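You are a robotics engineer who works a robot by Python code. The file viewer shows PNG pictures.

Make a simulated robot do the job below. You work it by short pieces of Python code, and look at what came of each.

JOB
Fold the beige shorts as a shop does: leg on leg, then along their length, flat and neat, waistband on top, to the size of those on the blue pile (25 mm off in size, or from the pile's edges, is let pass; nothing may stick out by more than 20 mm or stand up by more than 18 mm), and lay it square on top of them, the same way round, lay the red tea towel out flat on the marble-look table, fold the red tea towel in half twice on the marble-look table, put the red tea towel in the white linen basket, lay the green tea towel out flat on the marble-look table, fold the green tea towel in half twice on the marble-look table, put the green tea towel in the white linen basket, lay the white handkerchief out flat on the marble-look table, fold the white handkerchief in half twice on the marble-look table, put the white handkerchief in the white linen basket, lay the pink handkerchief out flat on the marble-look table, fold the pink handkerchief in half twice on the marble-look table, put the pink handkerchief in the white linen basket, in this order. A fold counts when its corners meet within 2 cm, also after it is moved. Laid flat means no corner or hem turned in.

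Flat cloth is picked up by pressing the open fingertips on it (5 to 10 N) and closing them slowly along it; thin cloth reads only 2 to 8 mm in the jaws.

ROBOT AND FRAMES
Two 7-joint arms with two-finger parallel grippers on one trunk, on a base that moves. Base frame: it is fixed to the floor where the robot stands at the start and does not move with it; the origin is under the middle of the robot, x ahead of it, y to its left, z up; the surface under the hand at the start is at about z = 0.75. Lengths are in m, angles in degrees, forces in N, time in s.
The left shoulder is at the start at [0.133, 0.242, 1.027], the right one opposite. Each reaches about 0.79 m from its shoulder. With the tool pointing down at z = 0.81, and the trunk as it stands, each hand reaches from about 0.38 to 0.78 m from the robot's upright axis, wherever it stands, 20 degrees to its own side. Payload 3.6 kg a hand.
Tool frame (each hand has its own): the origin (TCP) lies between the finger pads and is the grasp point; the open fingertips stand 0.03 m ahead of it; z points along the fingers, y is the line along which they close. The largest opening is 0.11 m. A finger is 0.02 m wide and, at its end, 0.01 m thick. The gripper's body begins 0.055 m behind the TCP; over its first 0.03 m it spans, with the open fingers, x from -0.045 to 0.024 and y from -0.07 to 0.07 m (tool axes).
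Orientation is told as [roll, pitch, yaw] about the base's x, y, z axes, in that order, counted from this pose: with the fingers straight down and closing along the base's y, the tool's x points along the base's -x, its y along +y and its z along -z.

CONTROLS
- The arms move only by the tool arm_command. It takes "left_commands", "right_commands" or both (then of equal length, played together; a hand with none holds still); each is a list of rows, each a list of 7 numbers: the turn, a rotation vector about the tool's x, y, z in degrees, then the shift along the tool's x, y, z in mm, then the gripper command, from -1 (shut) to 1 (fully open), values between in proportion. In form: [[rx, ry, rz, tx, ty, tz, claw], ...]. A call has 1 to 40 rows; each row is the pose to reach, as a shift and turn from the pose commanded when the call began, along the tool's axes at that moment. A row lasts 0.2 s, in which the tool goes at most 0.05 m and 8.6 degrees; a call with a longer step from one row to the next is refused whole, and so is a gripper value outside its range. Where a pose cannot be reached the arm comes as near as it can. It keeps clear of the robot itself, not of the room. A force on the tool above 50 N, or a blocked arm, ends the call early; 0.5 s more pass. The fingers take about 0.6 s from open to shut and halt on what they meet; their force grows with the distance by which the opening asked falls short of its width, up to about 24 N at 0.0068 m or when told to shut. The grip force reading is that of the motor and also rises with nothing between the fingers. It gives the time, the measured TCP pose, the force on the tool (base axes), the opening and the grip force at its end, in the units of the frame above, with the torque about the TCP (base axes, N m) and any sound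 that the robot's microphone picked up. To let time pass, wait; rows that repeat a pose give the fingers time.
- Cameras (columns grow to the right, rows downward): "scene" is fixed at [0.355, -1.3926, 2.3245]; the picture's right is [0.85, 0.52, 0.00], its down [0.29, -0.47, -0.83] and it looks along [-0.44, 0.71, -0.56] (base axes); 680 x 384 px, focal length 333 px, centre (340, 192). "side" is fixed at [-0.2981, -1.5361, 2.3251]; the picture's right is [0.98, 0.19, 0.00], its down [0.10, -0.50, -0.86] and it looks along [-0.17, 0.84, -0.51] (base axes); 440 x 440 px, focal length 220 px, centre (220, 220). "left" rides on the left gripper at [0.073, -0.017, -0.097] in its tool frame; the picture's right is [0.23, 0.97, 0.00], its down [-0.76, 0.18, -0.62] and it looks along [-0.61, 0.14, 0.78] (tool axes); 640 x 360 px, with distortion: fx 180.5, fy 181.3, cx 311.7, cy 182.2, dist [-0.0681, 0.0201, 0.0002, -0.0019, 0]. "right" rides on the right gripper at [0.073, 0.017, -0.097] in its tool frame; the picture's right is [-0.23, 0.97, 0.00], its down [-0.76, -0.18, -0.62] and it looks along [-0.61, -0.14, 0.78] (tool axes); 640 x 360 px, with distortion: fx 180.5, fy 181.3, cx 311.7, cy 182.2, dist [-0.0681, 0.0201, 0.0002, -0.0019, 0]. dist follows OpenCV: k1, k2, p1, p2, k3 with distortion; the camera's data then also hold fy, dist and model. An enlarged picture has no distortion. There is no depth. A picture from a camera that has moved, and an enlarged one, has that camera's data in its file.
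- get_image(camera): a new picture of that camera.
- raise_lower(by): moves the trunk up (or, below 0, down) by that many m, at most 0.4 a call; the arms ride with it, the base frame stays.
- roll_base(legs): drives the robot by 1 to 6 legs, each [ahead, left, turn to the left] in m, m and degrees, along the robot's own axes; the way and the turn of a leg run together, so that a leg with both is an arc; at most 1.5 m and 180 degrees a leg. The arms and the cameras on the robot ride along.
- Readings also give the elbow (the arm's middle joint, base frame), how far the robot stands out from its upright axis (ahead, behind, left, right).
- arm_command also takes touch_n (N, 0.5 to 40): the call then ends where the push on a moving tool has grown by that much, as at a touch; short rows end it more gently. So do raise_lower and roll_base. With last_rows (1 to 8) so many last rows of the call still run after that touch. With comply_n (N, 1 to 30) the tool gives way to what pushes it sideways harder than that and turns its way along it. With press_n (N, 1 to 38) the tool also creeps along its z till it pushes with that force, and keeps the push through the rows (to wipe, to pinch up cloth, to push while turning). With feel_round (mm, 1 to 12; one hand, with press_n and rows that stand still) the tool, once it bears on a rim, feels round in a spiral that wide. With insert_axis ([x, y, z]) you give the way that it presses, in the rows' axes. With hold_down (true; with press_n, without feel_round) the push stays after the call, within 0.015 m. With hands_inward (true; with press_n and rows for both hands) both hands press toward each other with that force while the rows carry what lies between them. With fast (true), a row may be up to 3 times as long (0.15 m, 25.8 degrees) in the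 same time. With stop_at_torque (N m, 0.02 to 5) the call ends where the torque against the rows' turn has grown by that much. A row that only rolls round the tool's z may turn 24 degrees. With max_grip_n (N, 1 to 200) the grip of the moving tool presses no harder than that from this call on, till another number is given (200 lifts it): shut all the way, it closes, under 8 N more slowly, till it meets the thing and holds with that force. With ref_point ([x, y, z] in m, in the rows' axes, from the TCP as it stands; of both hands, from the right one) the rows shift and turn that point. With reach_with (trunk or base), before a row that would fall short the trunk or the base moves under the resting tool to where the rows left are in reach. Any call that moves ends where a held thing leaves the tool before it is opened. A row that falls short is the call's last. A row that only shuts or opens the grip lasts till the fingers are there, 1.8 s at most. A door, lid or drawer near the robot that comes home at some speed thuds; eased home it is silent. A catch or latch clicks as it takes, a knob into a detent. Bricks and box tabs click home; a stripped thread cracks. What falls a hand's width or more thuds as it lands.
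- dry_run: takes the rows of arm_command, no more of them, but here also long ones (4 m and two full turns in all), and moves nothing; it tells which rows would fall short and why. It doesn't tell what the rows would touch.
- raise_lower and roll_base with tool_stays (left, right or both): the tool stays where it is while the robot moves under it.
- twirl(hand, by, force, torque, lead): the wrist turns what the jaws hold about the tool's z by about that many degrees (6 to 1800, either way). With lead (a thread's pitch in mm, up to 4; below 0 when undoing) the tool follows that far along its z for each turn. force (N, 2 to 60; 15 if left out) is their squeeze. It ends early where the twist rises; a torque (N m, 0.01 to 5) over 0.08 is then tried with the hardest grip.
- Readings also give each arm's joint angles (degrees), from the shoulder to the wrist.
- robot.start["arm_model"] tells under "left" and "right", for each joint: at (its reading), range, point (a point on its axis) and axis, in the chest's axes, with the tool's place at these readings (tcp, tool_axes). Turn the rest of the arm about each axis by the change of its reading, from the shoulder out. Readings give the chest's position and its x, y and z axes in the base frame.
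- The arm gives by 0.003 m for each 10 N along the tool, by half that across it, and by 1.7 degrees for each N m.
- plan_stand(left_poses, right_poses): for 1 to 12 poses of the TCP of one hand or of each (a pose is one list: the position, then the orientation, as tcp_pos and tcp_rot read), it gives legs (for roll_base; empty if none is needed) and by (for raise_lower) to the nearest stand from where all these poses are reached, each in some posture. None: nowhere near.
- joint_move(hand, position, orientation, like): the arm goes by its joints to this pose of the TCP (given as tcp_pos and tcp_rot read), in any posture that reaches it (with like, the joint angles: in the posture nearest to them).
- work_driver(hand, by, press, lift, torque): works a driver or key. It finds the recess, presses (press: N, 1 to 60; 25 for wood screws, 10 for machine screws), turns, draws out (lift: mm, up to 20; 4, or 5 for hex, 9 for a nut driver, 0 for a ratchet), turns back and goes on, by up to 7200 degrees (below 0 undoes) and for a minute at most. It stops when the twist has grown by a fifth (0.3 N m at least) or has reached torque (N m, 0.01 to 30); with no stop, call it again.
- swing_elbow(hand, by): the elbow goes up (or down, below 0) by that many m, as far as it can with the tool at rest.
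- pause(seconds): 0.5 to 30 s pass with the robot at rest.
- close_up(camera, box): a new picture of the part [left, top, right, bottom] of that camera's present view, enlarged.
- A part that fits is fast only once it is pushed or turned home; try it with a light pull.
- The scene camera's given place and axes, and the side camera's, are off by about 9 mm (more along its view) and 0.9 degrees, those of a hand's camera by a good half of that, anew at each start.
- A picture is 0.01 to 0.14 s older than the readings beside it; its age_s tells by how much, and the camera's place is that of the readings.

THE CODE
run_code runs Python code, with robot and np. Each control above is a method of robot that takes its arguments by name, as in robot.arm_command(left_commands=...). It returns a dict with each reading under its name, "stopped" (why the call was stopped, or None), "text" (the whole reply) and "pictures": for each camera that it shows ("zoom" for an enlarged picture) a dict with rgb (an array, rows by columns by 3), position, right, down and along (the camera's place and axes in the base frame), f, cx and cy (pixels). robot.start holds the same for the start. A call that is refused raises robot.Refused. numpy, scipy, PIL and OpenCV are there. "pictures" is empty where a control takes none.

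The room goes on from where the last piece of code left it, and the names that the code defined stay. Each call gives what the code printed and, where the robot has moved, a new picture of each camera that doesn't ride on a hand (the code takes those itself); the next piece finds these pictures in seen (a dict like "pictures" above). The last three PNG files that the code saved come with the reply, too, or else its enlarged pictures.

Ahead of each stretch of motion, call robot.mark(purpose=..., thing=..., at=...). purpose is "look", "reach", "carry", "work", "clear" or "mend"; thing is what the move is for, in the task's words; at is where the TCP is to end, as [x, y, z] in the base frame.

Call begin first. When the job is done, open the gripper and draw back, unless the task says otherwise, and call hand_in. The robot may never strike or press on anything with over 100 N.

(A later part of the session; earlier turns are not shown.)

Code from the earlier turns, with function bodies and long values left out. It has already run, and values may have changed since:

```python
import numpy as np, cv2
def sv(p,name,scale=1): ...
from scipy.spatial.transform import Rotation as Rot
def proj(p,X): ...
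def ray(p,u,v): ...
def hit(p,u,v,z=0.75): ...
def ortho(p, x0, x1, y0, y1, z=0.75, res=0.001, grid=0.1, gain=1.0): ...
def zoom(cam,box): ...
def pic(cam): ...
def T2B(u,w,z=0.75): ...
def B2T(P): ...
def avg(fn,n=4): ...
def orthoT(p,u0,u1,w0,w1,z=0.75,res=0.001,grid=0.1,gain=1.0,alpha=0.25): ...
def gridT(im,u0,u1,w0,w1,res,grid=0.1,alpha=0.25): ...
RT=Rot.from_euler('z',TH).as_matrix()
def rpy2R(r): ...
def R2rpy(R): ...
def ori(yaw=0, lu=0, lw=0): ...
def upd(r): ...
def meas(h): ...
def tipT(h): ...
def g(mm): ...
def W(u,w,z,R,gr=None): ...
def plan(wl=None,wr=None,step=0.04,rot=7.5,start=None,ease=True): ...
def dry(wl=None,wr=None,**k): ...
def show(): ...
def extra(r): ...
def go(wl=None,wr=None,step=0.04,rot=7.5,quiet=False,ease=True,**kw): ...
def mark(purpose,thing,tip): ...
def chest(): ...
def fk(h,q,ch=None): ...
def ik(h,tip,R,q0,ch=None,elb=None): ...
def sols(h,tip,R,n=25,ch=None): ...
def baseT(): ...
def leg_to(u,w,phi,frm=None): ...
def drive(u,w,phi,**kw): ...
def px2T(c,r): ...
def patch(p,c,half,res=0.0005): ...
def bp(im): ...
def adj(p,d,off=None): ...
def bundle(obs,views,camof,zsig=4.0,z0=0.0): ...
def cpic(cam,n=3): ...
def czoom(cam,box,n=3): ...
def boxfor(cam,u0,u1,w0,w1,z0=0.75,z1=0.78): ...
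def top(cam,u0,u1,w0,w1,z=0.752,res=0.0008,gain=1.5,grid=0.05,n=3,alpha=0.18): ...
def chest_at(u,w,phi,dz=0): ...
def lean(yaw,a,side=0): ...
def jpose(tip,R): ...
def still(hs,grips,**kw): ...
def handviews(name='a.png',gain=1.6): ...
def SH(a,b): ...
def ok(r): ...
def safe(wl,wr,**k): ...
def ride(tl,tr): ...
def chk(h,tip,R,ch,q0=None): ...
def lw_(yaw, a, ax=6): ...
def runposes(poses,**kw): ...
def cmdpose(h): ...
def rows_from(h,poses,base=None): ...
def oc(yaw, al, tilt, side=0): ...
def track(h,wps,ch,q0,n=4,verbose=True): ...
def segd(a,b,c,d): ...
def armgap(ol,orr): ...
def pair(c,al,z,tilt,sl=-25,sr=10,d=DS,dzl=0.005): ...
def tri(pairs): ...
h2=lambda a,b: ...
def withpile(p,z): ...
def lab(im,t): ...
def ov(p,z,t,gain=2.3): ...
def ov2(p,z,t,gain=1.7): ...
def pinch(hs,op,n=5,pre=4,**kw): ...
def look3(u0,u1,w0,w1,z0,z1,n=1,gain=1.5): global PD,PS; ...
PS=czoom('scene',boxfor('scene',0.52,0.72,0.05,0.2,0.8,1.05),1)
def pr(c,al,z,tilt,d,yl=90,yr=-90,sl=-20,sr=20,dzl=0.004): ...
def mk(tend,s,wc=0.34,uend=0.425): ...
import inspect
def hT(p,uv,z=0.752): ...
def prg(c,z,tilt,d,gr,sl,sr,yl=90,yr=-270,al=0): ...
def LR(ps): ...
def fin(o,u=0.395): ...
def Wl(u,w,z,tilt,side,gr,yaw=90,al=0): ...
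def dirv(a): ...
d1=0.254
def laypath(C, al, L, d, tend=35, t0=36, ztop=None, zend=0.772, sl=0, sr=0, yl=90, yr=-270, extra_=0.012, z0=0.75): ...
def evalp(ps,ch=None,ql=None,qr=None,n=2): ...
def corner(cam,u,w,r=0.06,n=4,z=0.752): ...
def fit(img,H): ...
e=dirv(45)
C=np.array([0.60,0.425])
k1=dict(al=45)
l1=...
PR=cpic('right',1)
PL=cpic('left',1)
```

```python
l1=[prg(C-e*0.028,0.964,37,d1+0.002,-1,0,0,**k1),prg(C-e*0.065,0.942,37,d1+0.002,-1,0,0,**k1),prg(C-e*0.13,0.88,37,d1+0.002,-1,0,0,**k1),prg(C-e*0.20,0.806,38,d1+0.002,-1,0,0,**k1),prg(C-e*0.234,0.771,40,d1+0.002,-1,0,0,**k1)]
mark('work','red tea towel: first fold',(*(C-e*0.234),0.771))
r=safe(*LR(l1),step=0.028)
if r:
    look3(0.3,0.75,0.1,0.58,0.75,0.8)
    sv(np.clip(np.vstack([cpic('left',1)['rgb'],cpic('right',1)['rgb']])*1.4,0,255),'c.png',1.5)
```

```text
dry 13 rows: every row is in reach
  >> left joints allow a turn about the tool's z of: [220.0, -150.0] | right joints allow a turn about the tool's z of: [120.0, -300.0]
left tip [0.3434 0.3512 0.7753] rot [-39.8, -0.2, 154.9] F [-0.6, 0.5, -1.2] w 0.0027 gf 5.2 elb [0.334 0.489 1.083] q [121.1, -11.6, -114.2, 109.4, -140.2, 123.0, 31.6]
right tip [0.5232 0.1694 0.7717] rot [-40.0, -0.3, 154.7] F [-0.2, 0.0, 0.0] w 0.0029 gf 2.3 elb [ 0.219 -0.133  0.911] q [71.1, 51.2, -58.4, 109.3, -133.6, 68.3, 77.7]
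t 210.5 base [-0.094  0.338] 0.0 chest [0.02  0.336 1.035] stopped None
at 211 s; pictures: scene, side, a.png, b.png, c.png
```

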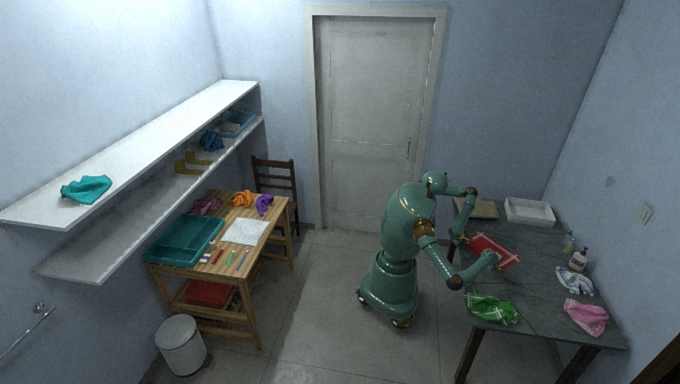

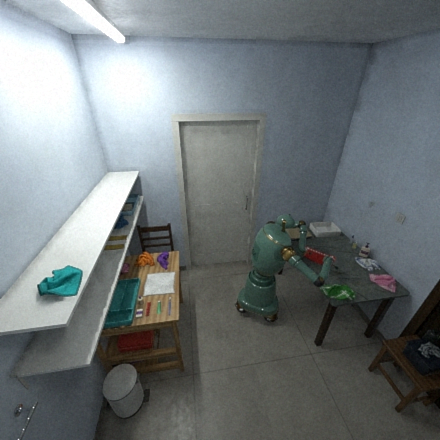

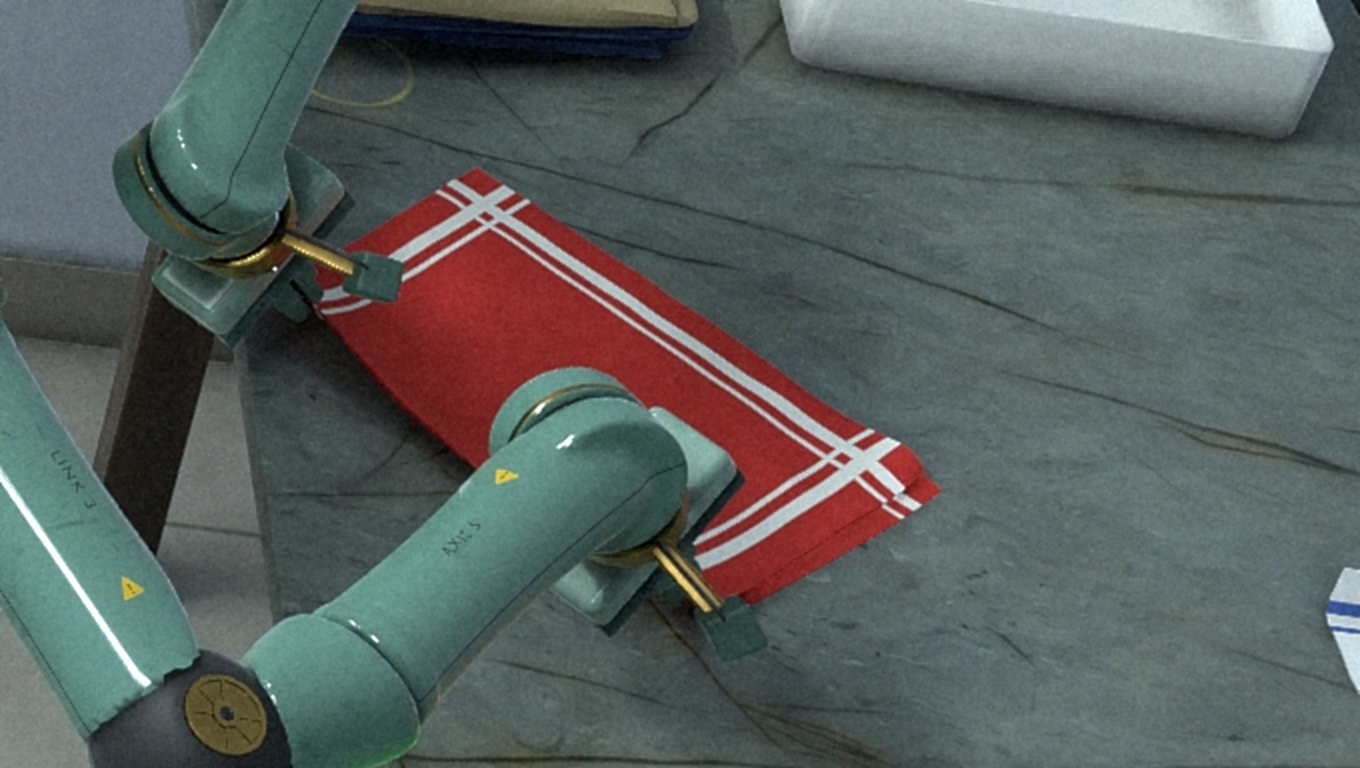

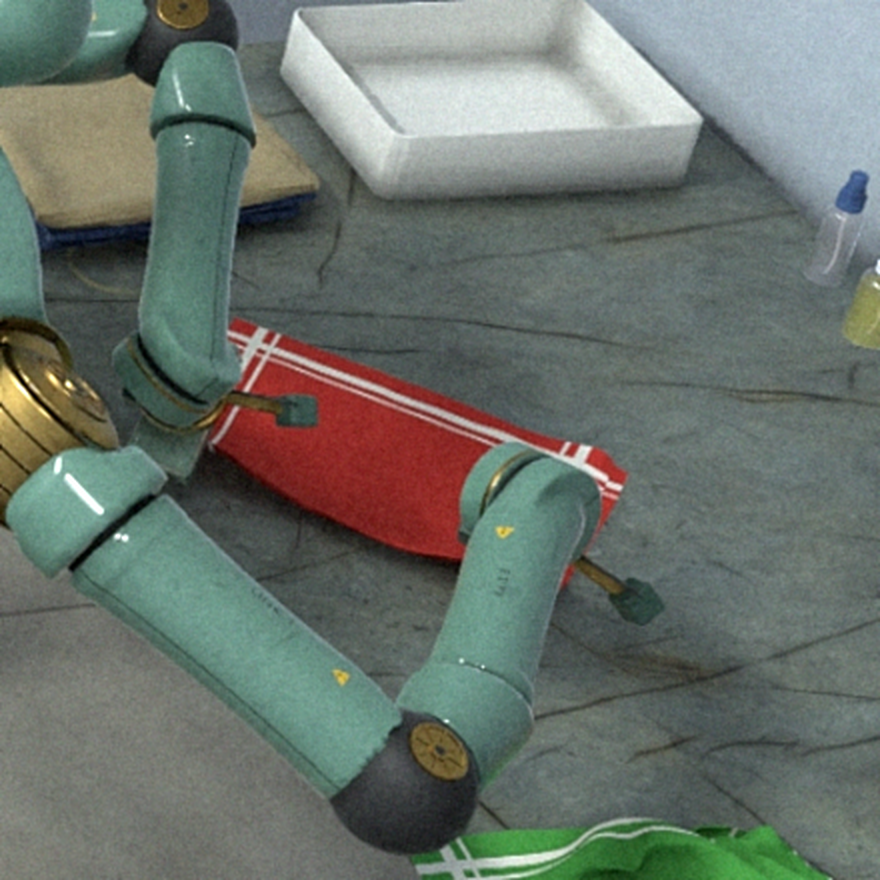

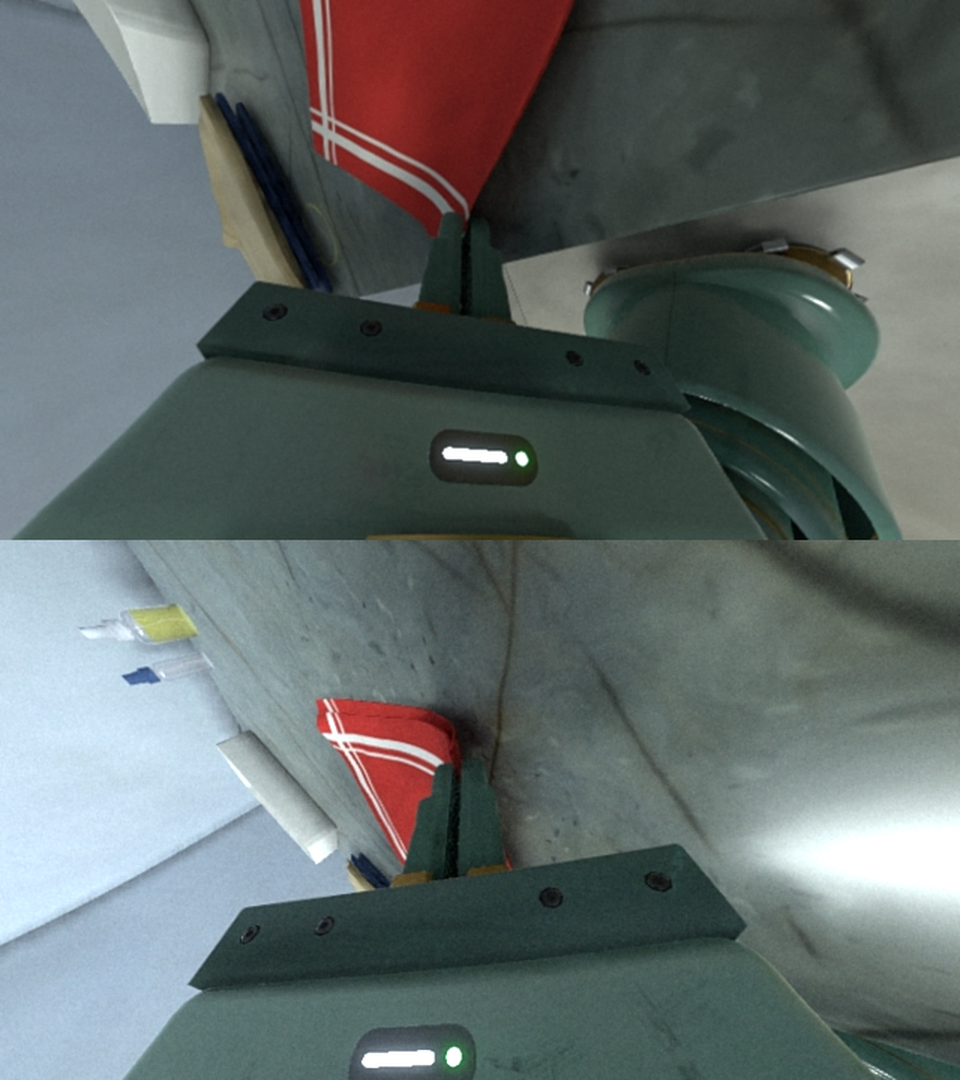

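```python
print(hT(PS,(941,491)),hT(PS,(920,464),0.755),hT(PS,(475,168),0.754))
sv(top('scene',0.30,0.75,0.10,0.58,res=0.0005,n=3),'a.png',1)
sv(np.clip(np.hstack([fit(corner(c,0.69,0.31)['rgb'],450) for c in('scene','side')])*1.6,0,255),'b.png',1)
```

```text
[0.6914346 0.2798326 0.752    ] [0.68309382 0.29668262 0.755     ] [0.46932871 0.51538964 0.754     ]
at 211 s; pictures: a.png, b.png
```

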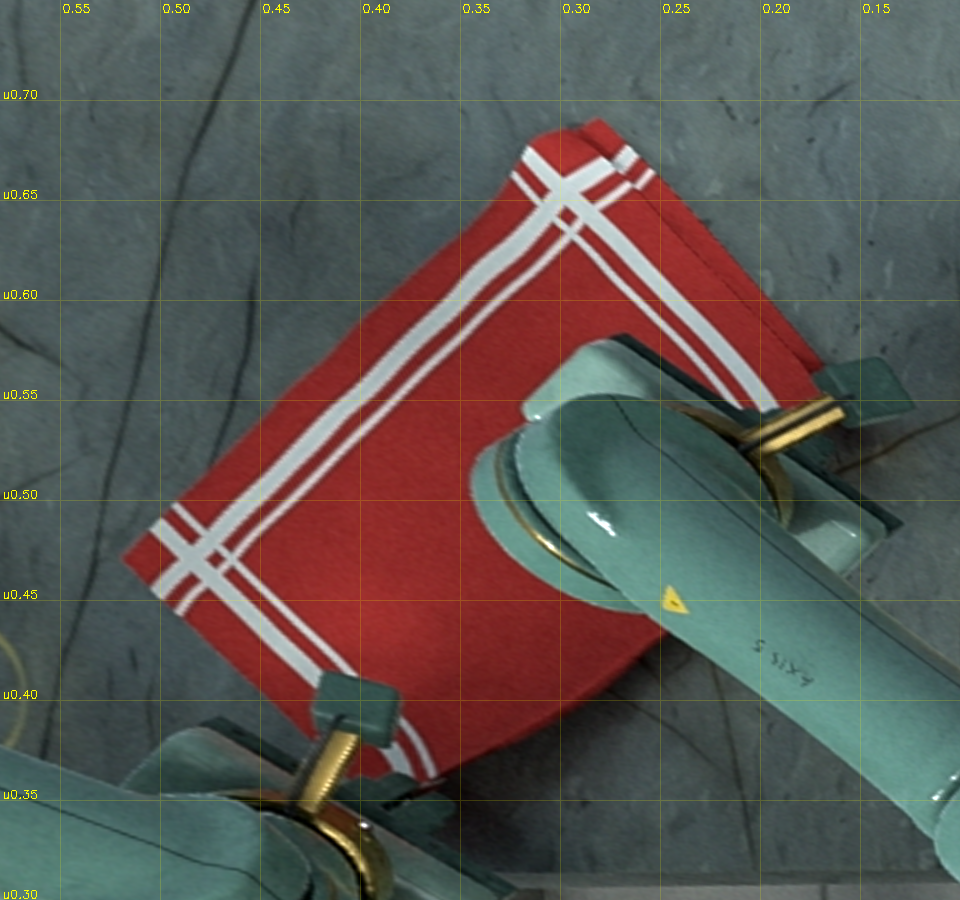

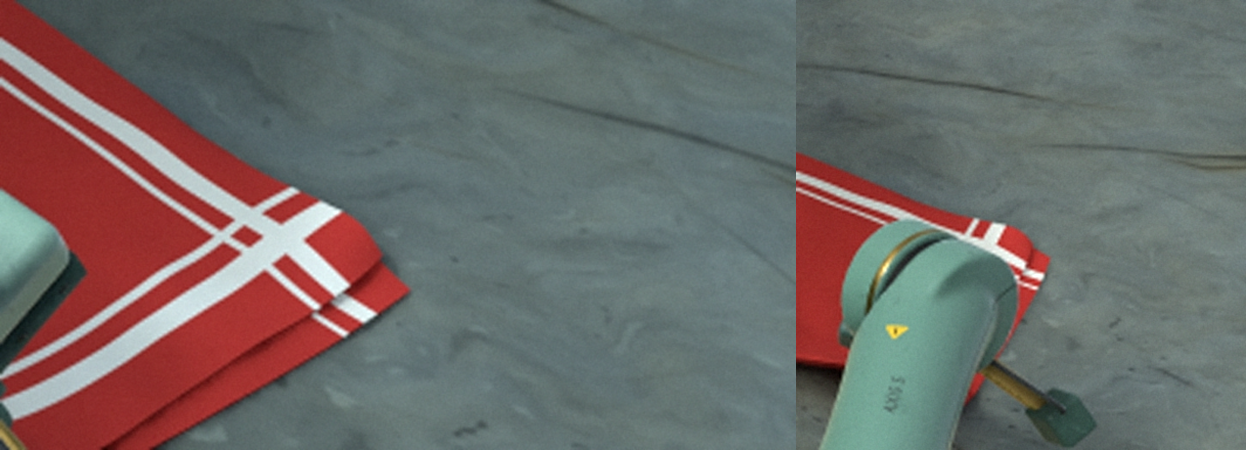

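```python
def rock(pair,al,th):
    ax=RT@np.r_[dirv(al),0]; Q=Rot.from_rotvec(np.radians(th)*ax).as_matrix(); c=(pair[0][0]+pair[1][0])/2
    return tuple((c+Q@(p[0]-c),Q@p[1],p[2]) for p in pair)
Cm=np.array([0.545,0.365]); hp=lambda c,z,t=33: prg(c,z,t,d1+0.002,-1,0,0,al=45)
mend=[hp(C-e*0.19,0.83,37),hp(C-e*0.10,0.94,35),hp(Cm,1.03),rock(hp(Cm,1.06),45,27),hp(Cm,1.06),rock(hp(Cm,1.06),45,-27),hp(Cm+e*0.03,1.02),hp(C,0.985,37)]
r=dry(*LR(mend))
print(evalp(mend))
```

```text
dry 26 rows: every row is in reach
 l e0.000/0 marg [9, 14, 18, 24, 15, 13, 96] minelbz 1.11 r e0.000/0 marg [40, 22, 71, 30, 25, 59, 96] minelbz 0.92 gap 0.243
at 211 s; pictures: scene, side
```

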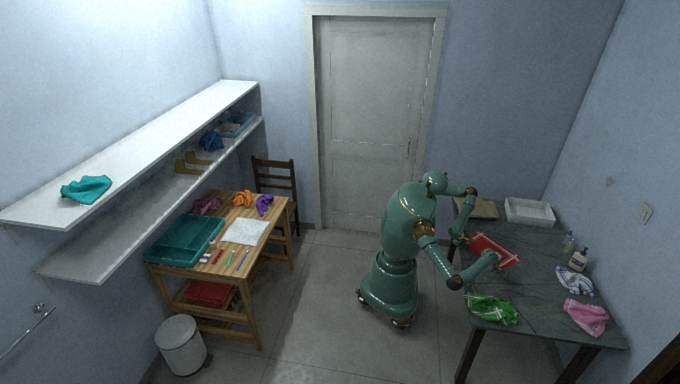

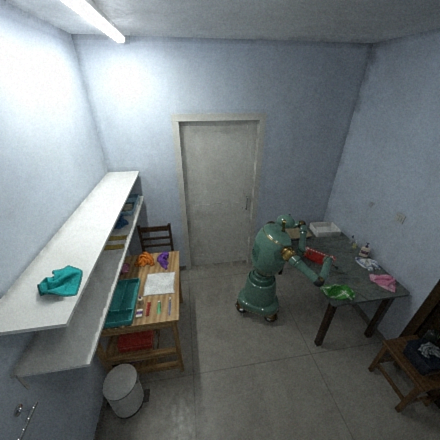

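```python
rp,rm=rock(hp(Cm,1.06),45,29),rock(hp(Cm,1.06),45,-29)
mend=[hp(C-e*0.19,0.83,37),hp(C-e*0.10,0.94,35),hp(Cm,1.03),rp,rp,rp,hp(Cm,1.06),rm,rm,rm,hp(Cm+e*0.03,1.02),hp(C,0.985,37)]
mark('mend','red tea towel: square the two halves',(C[0],C[1],0.985))
r=safe(*LR(mend))
if r:
    look3(0.45,0.78,0.25,0.58,0.75,0.88)
```

```text
dry 28 rows: every row is in reach
  >> left joints allow a turn about the tool's z of: [160.0, -210.0] | right joints allow a turn about the tool's z of: [130.0, -220.0]
left tip [0.5088 0.5154 0.9894] rot [-37.2, -0.1, 155.1] F [-0.4, 0.6, -1.3] w 0.0027 gf 5.4 elb [0.284 0.678 1.194] q [144.4, 23.6, -110.2, 100.2, -132.7, 119.2, -16.5]
right tip [0.691  0.3357 0.9848] rot [-36.9, 0.4, 155.4] F [-0.1, -0.2, -0.2] w 0.0029 gf 2.4 elb [0.346 0.123 1.077] q [115.3, -0.4, -65.4, 32.2, -124.2, 86.5, 50.7]
t 217.3 base [-0.094  0.338] 0.0 chest [0.02  0.336 1.034] stopped None
at 218 s; pictures: scene, side, a.png, b.png
```

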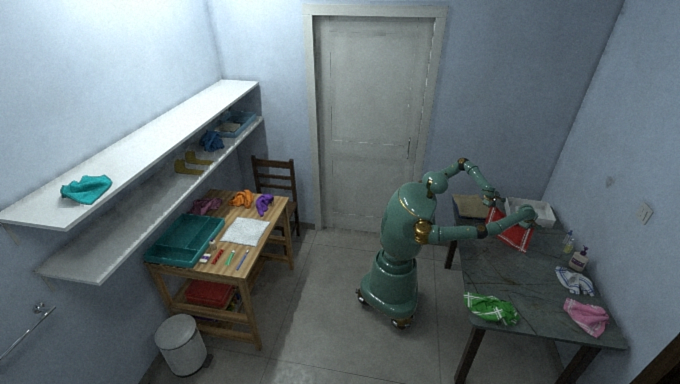

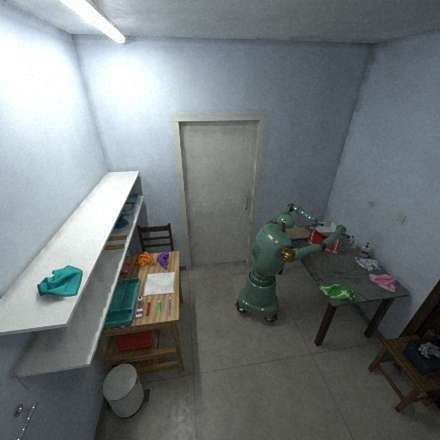

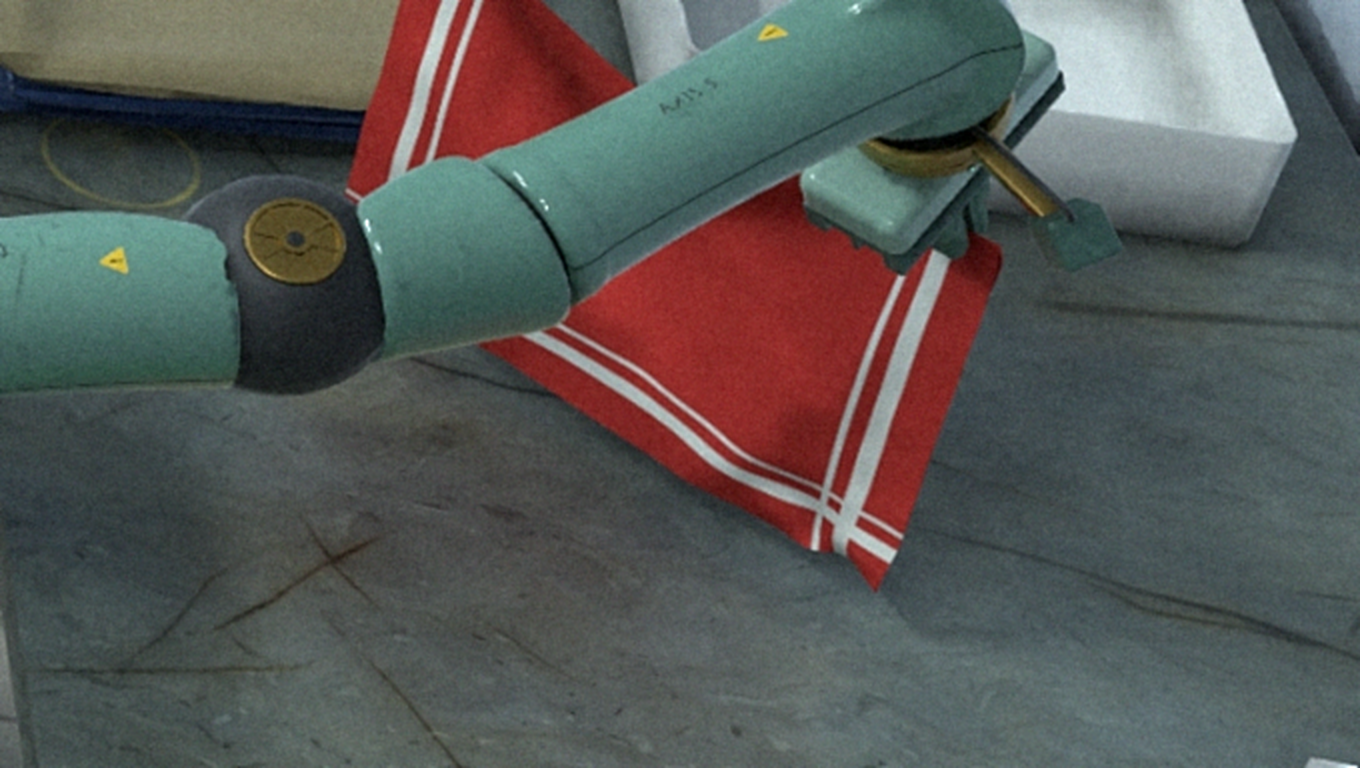

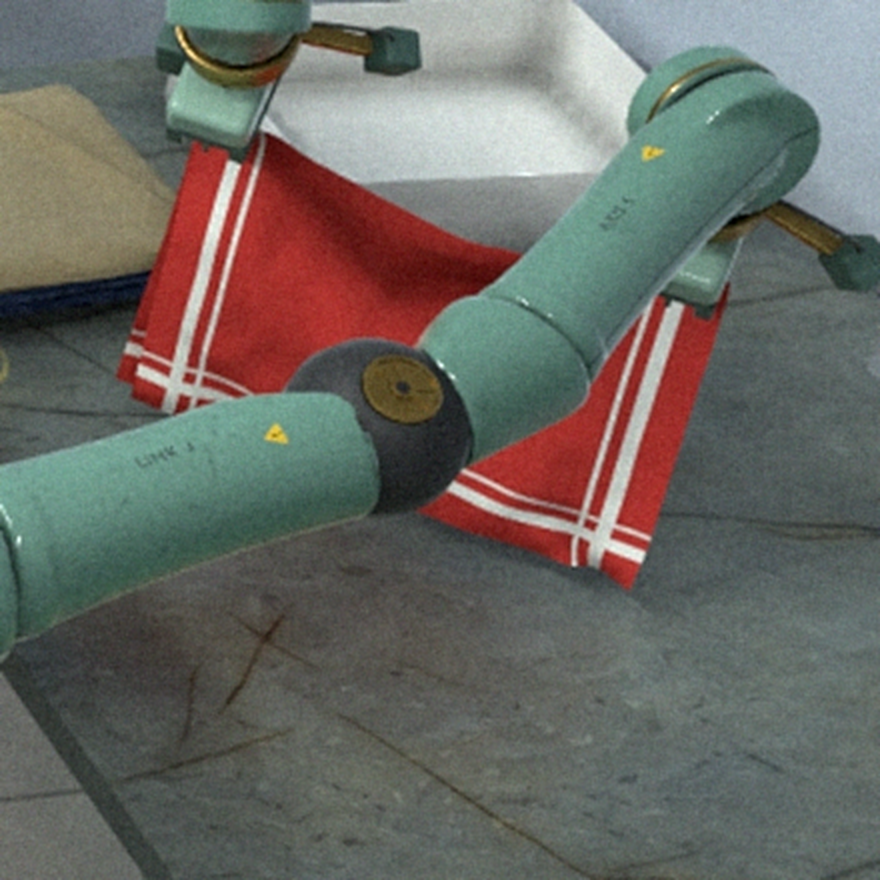

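```python
oldD=PD
import time; time.sleep(1.5)
look3(0.45,0.78,0.25,0.58,0.75,0.88)
pz=corner('side',0.49,0.53,r=0.07,n=2,z=0.79)
sv(np.clip(pz['rgb']*1.6,0,255),'c.png',2)
```

```text
at 221 s; pictures: a.png, b.png, c.png
```

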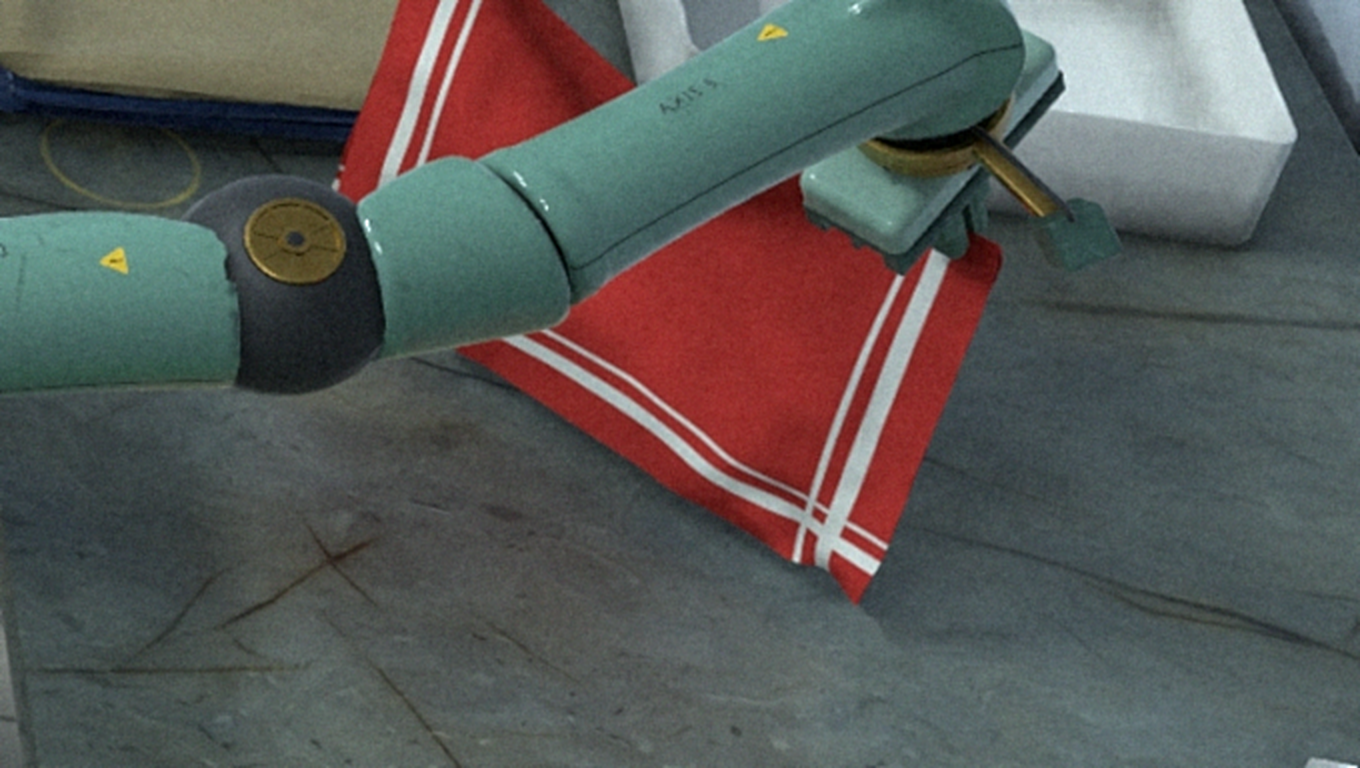

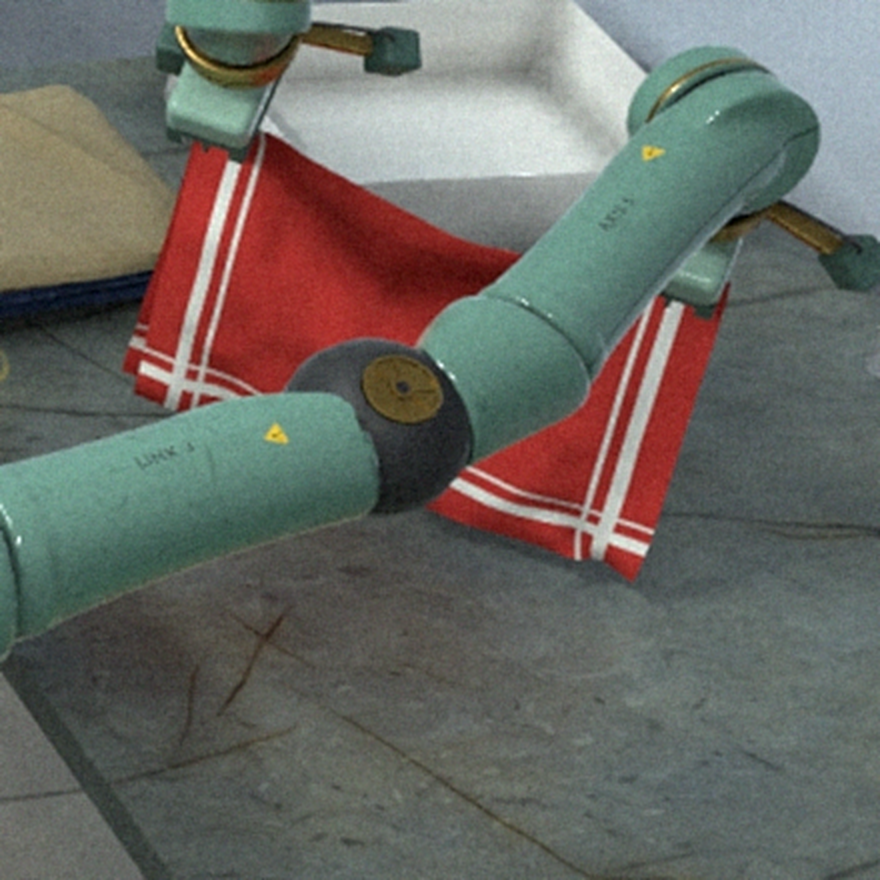

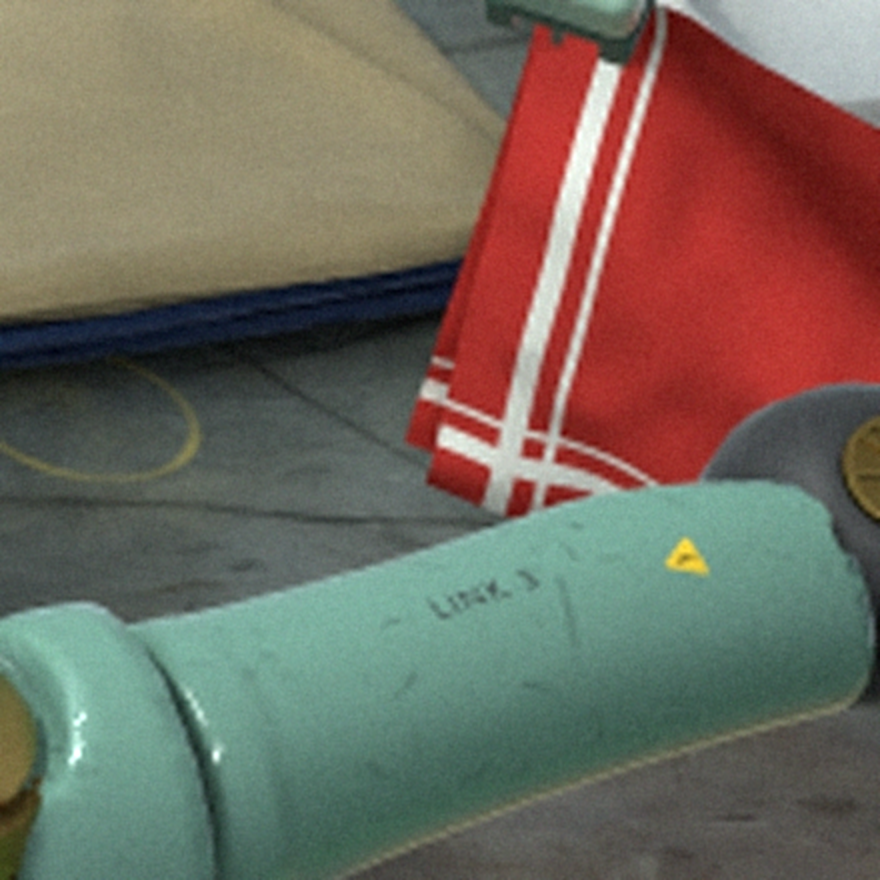

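```python
l1=[prg(C-e*0.02,0.966,37,d1+0.002,-1,0,0,**k1),prg(C-e*0.06,0.943,37,d1+0.002,-1,0,0,**k1),prg(C-e*0.125,0.88,37,d1+0.002,-1,0,0,**k1),prg(C-e*0.195,0.806,38,d1+0.002,-1,0,0,**k1),prg(C-e*0.229,0.770,40,d1+0.002,-1,0,0,**k1)]
F=C-e*0.229; c2=F+e*0.0985; k2=dict(al=-45,yl=270,yr=-90)
rel=[prg(F-e*0.002,0.772,39,d1,g(17),0,0,**k1),prg(F-e*0.025,0.774,28,d1,g(19),0,0,**k1),prg(F-e*0.025,0.815,18,d1,g(30),0,0,**k1),prg(F+e*0.05,0.86,5,0.235,g(34),-3,3,al=0,yl=180,yr=-180),prg(c2,0.83,0,0.19,g(36),0,0,**k2)]
r=dry(*LR(l1+rel),step=0.028)
if ok(r):
    mark('work','red tea towel: first fold',(*F,0.77))
    go(*LR(l1),step=0.028)
    sv(top('scene',0.30,0.75,0.10,0.58,res=0.0005,n=1),'a.png',1)
```

```text
dry 29 rows: every row is in reach
  >> left joints allow a turn about the tool's z of: [220.0, -150.0] | right joints allow a turn about the tool's z of: [120.0, -300.0]
left tip [0.3479 0.3526 0.774 ] rot [-39.7, 0.3, 154.9] F [-0.7, 0.8, -1.2] w 0.0027 gf 5.1 elb [0.337 0.496 1.075] q [119.4, -10.3, -113.4, 109.5, -143.8, 125.4, 29.6]
right tip [0.527  0.174  0.7692] rot [-39.9, -0.4, 154.8] F [0.0, 0.0, -0.1] w 0.0029 gf 2.4 elb [ 0.223 -0.129  0.91 ] q [71.6, 50.2, -59.0, 108.2, -133.7, 68.2, 77.8]
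t 224.5 base [-0.094  0.338] 0.0 chest [0.02  0.336 1.034] stopped None
at 225 s; pictures: scene, side, a.png
```

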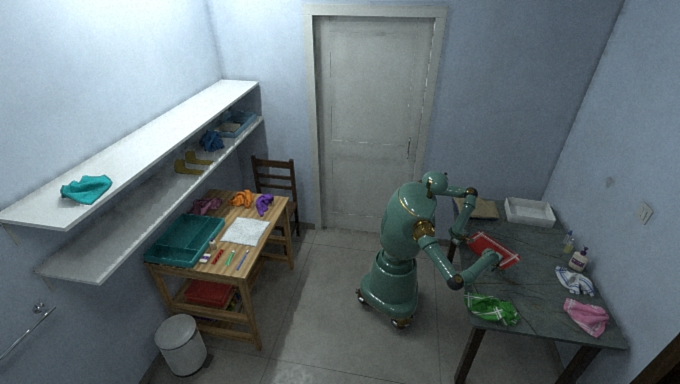

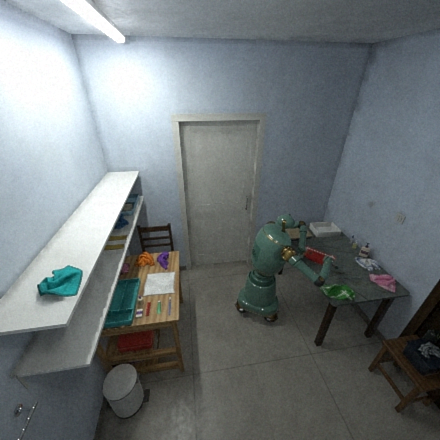

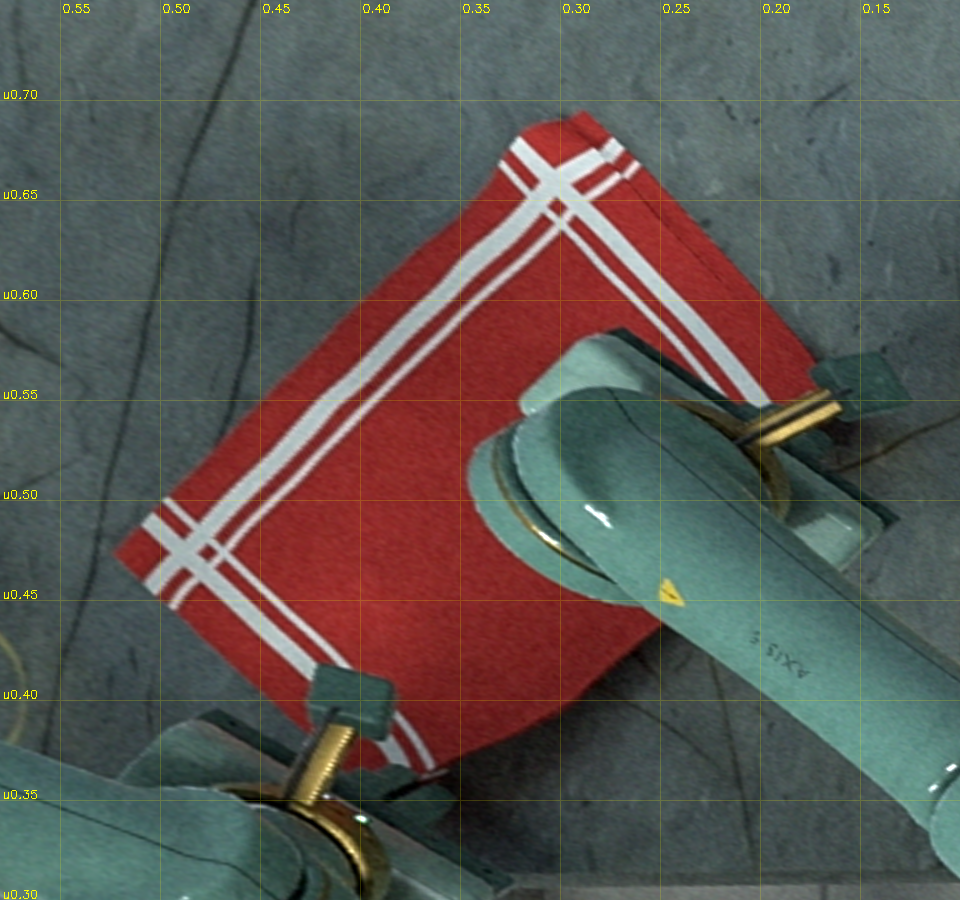

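```python
mark('clear','red tea towel',(*F,0.815))
r=safe(*LR(rel),step=[0.02,0.02,0.035,0.04,0.04])
def orthoR(p,c,al,a,b,z=0.753,res=0.0005,gain=1.4,grid=0.02):
    # view from above, up = direction al, centred on c; a = half length (along al), b = half width
    import cv2
    e=dirv(al); n=dirv(al+90)
    s=np.arange(a,-a,-res); t=np.arange(b,-b,-res); S,T=np.meshgrid(s,t,indexing='ij')
    U=c[0]+S*e[0]+T*n[0]; Wv=c[1]+S*e[1]+T*n[1]
    X=np.stack([U,Wv,np.full_like(U,z)],-1).reshape(-1,3)@RT.T
    d=X-np.asarray(p['position']); x=d@np.asarray(p['right']); y=d@np.asarray(p['down']); zz=d@np.asarray(p['along'])
    x=x/np.maximum(zz,1e-3); y=y/np.maximum(zz,1e-3); r2=x*x+y*y
    if p.get('dist') is not None:
        k1_,k2_,p1,p2,k3=p['dist']; f=1+k1_*r2+k2_*r2*r2+k3*r2**3
        x,y=x*f+2*p1*x*y+p2*(r2+2*x*x),y*f+p1*(r2+2*y*y)+2*p2*x*y
    mx=(p['cx']+p['f']*x).reshape(U.shape); my=(p['cy']+p.get('fy',p['f'])*y).reshape(U.shape)
    img=np.clip(cv2.remap(p['rgb'].astype(np.float32),mx.astype(np.float32),my.astype(np.float32),cv2.INTER_CUBIC)*gain,0,255).astype(np.uint8)
    ov=img.copy()
    for v in np.arange(-np.floor(a/grid),np.floor(a/grid)+1)*grid:
        i=int(round((a-v)/res)); cv2.line(ov,(0,i),(img.shape[1],i),(255,255,0),1)
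    for v in np.arange(-np.floor(b/grid),np.floor(b/grid)+1)*grid:
        j=int(round((b-v)/res)); cv2.line(ov,(j,0),(j,img.shape[0]),(255,255,0),1)
    img=cv2.addWeighted(ov,0.2,img,0.8,0)
    for v in np.arange(-np.floor(a/grid),np.floor(a/grid)+1)*grid: cv2.putText(img,'%d'%round(v*1000),(2,int((a-v)/res)+4),0,0.38,(255,255,0),1)
    for v in np.arange(-np.floor(b/grid),np.floor(b/grid)+1)*grid: cv2.putText(img,'%d'%round(v*1000),(int((b-v)/res)-12,11),0,0.38,(255,255,0),1)
    return img
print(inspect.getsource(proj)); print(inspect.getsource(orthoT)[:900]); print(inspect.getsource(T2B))
ps=czoom('scene',boxfor('scene',0.3,0.75,0.1,0.58),2)
sv(orthoR(ps,c2,45,0.15,0.19),'a.png',1)
sv(np.vstack([orthoR(cpic(h,2),c2,45,0.15,0.19,gain=1.2) for h in('left','right')]),'b.png',1)
```

```text
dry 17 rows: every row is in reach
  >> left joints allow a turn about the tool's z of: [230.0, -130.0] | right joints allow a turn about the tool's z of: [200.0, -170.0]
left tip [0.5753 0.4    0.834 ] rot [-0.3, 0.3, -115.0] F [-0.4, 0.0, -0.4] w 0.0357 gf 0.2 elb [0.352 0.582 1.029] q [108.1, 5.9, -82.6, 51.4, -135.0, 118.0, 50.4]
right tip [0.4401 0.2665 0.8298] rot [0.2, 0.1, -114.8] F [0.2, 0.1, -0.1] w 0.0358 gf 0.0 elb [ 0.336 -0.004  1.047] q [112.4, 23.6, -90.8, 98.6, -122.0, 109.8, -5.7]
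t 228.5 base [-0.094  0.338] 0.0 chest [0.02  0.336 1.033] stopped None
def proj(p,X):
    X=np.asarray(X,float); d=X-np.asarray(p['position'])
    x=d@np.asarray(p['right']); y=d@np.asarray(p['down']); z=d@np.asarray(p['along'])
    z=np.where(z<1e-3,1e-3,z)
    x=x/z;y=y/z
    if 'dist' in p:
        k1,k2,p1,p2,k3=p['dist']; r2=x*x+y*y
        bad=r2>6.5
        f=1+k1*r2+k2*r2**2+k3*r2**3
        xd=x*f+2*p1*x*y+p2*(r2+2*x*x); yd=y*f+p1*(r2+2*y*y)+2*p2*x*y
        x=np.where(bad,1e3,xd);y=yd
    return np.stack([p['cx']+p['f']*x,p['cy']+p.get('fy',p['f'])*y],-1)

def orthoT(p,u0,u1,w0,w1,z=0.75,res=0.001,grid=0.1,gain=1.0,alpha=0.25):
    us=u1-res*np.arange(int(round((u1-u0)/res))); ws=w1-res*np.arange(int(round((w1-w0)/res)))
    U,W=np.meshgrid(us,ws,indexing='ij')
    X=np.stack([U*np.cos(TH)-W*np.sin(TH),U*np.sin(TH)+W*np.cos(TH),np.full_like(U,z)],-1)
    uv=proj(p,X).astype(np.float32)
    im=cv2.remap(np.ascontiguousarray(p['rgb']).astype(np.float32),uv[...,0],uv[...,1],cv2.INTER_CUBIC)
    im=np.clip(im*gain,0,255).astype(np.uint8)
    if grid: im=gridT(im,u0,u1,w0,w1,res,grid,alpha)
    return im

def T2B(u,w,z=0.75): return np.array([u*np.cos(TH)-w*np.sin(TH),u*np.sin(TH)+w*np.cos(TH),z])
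at 228 s; pictures: scene, side, a.png, b.png
```

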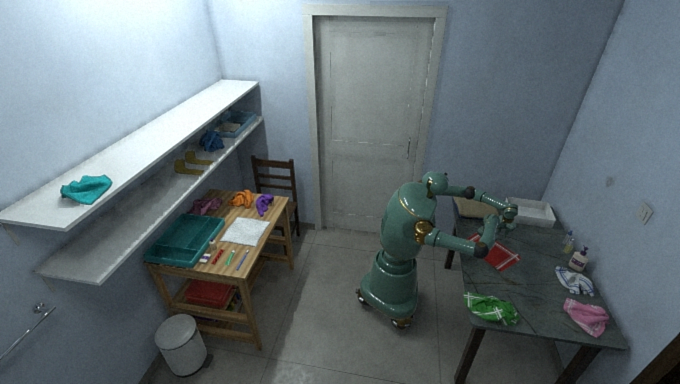

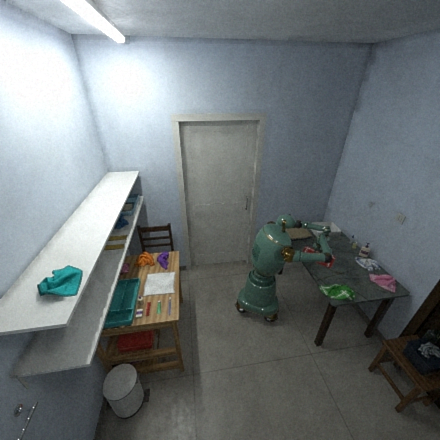

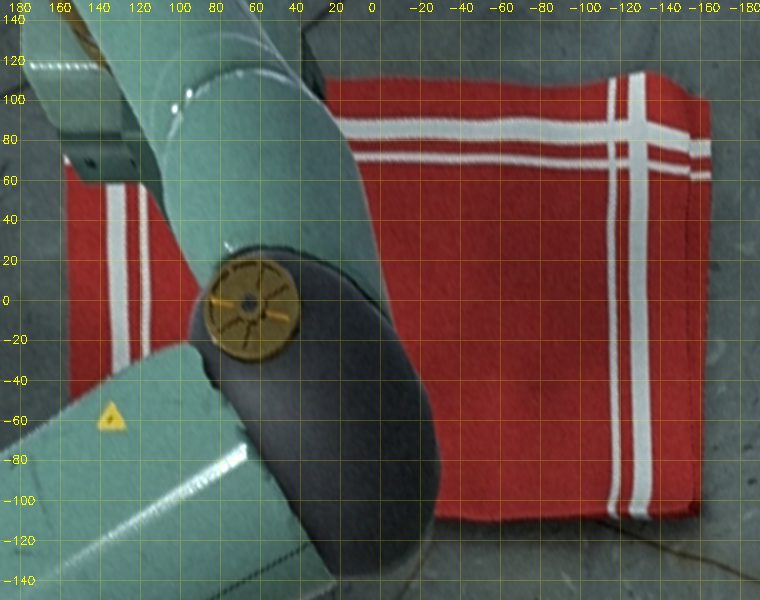

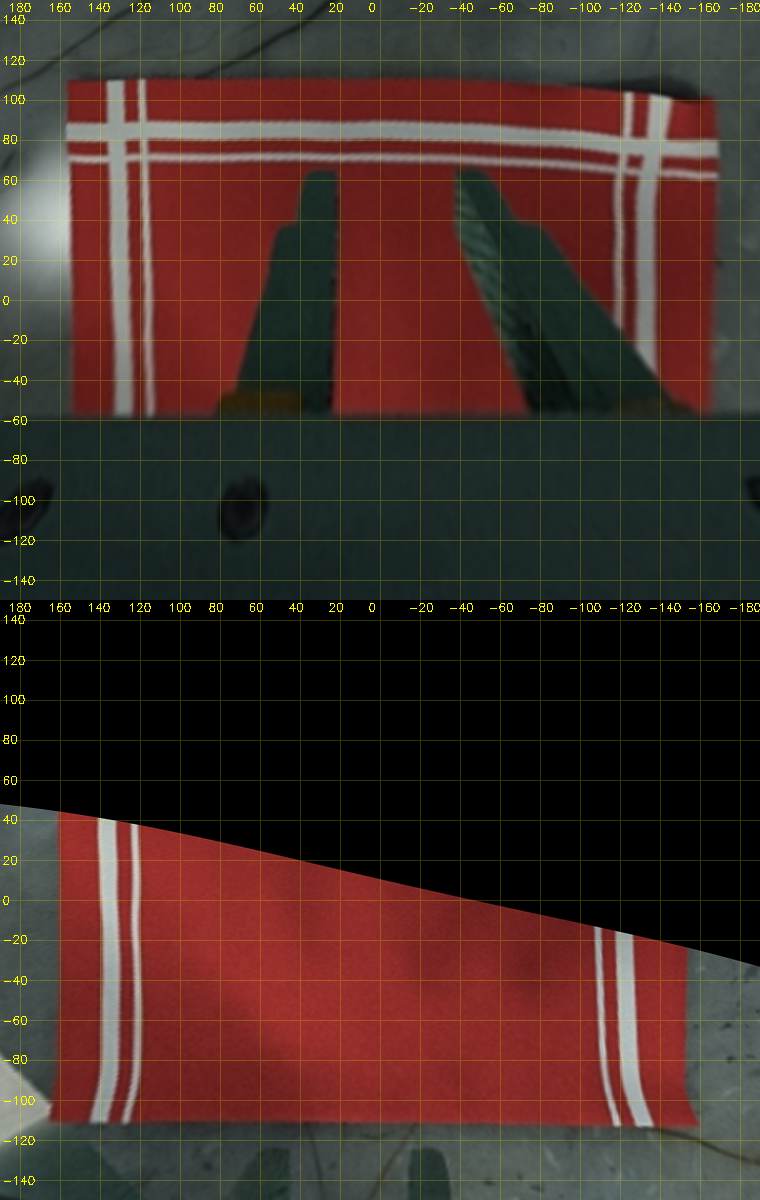

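```python
def loc(c,al,s,t): return np.array(c)+dirv(al)*s/1000+dirv(al+90)*t/1000
def inv(c,al,p): d=np.array(p[:2])-c; return np.round([d@dirv(al)*1000,d@dirv(al+90)*1000],1)
mark('reach','red tea towel: middles for the second fold',(*c2,0.754))
r=safe([Wl(*loc(c2,45,85,-5),0.778,0,0,g(36),yaw=270,al=-45)],[Wl(*loc(c2,45,-85,0),0.774,0,0,g(36),yaw=-90,al=-45)],step=0.03)
PL=cpic('left',4); PR=cpic('right',4)
sv(np.vstack([orthoR(p,c2,45,0.13,0.19,gain=1.3) for p in(PL,PR)]),'b.png',1)
look3(0.35,0.7,0.15,0.55,0.75,0.8,n=2)
```

```text
dry 3 rows: every row is in reach
  >> left joints allow a turn about the tool's z of: [230.0, -120.0] | right joints allow a turn about the tool's z of: [200.0, -170.0]
left tip [0.5711 0.389  0.7787] rot [0.2, 0.0, -114.9] F [-0.3, 0.3, -0.1] w 0.0357 gf 0.0 elb [0.35  0.578 0.995] q [101.9, 5.3, -82.0, 52.3, -136.2, 111.8, 55.0]
right tip [0.4475 0.2717 0.7741] rot [0.1, 0.0, -115.4] F [-0.1, 0.0, -0.3] w 0.0358 gf 0.0 elb [0.339 0.004 1.015] q [106.4, 22.1, -93.1, 95.7, -125.2, 104.4, -3.6]
t 229.6 base [-0.094  0.338] 0.0 chest [0.02  0.336 1.033] stopped None
at 230 s; pictures: scene, side, a.png, b.png
```

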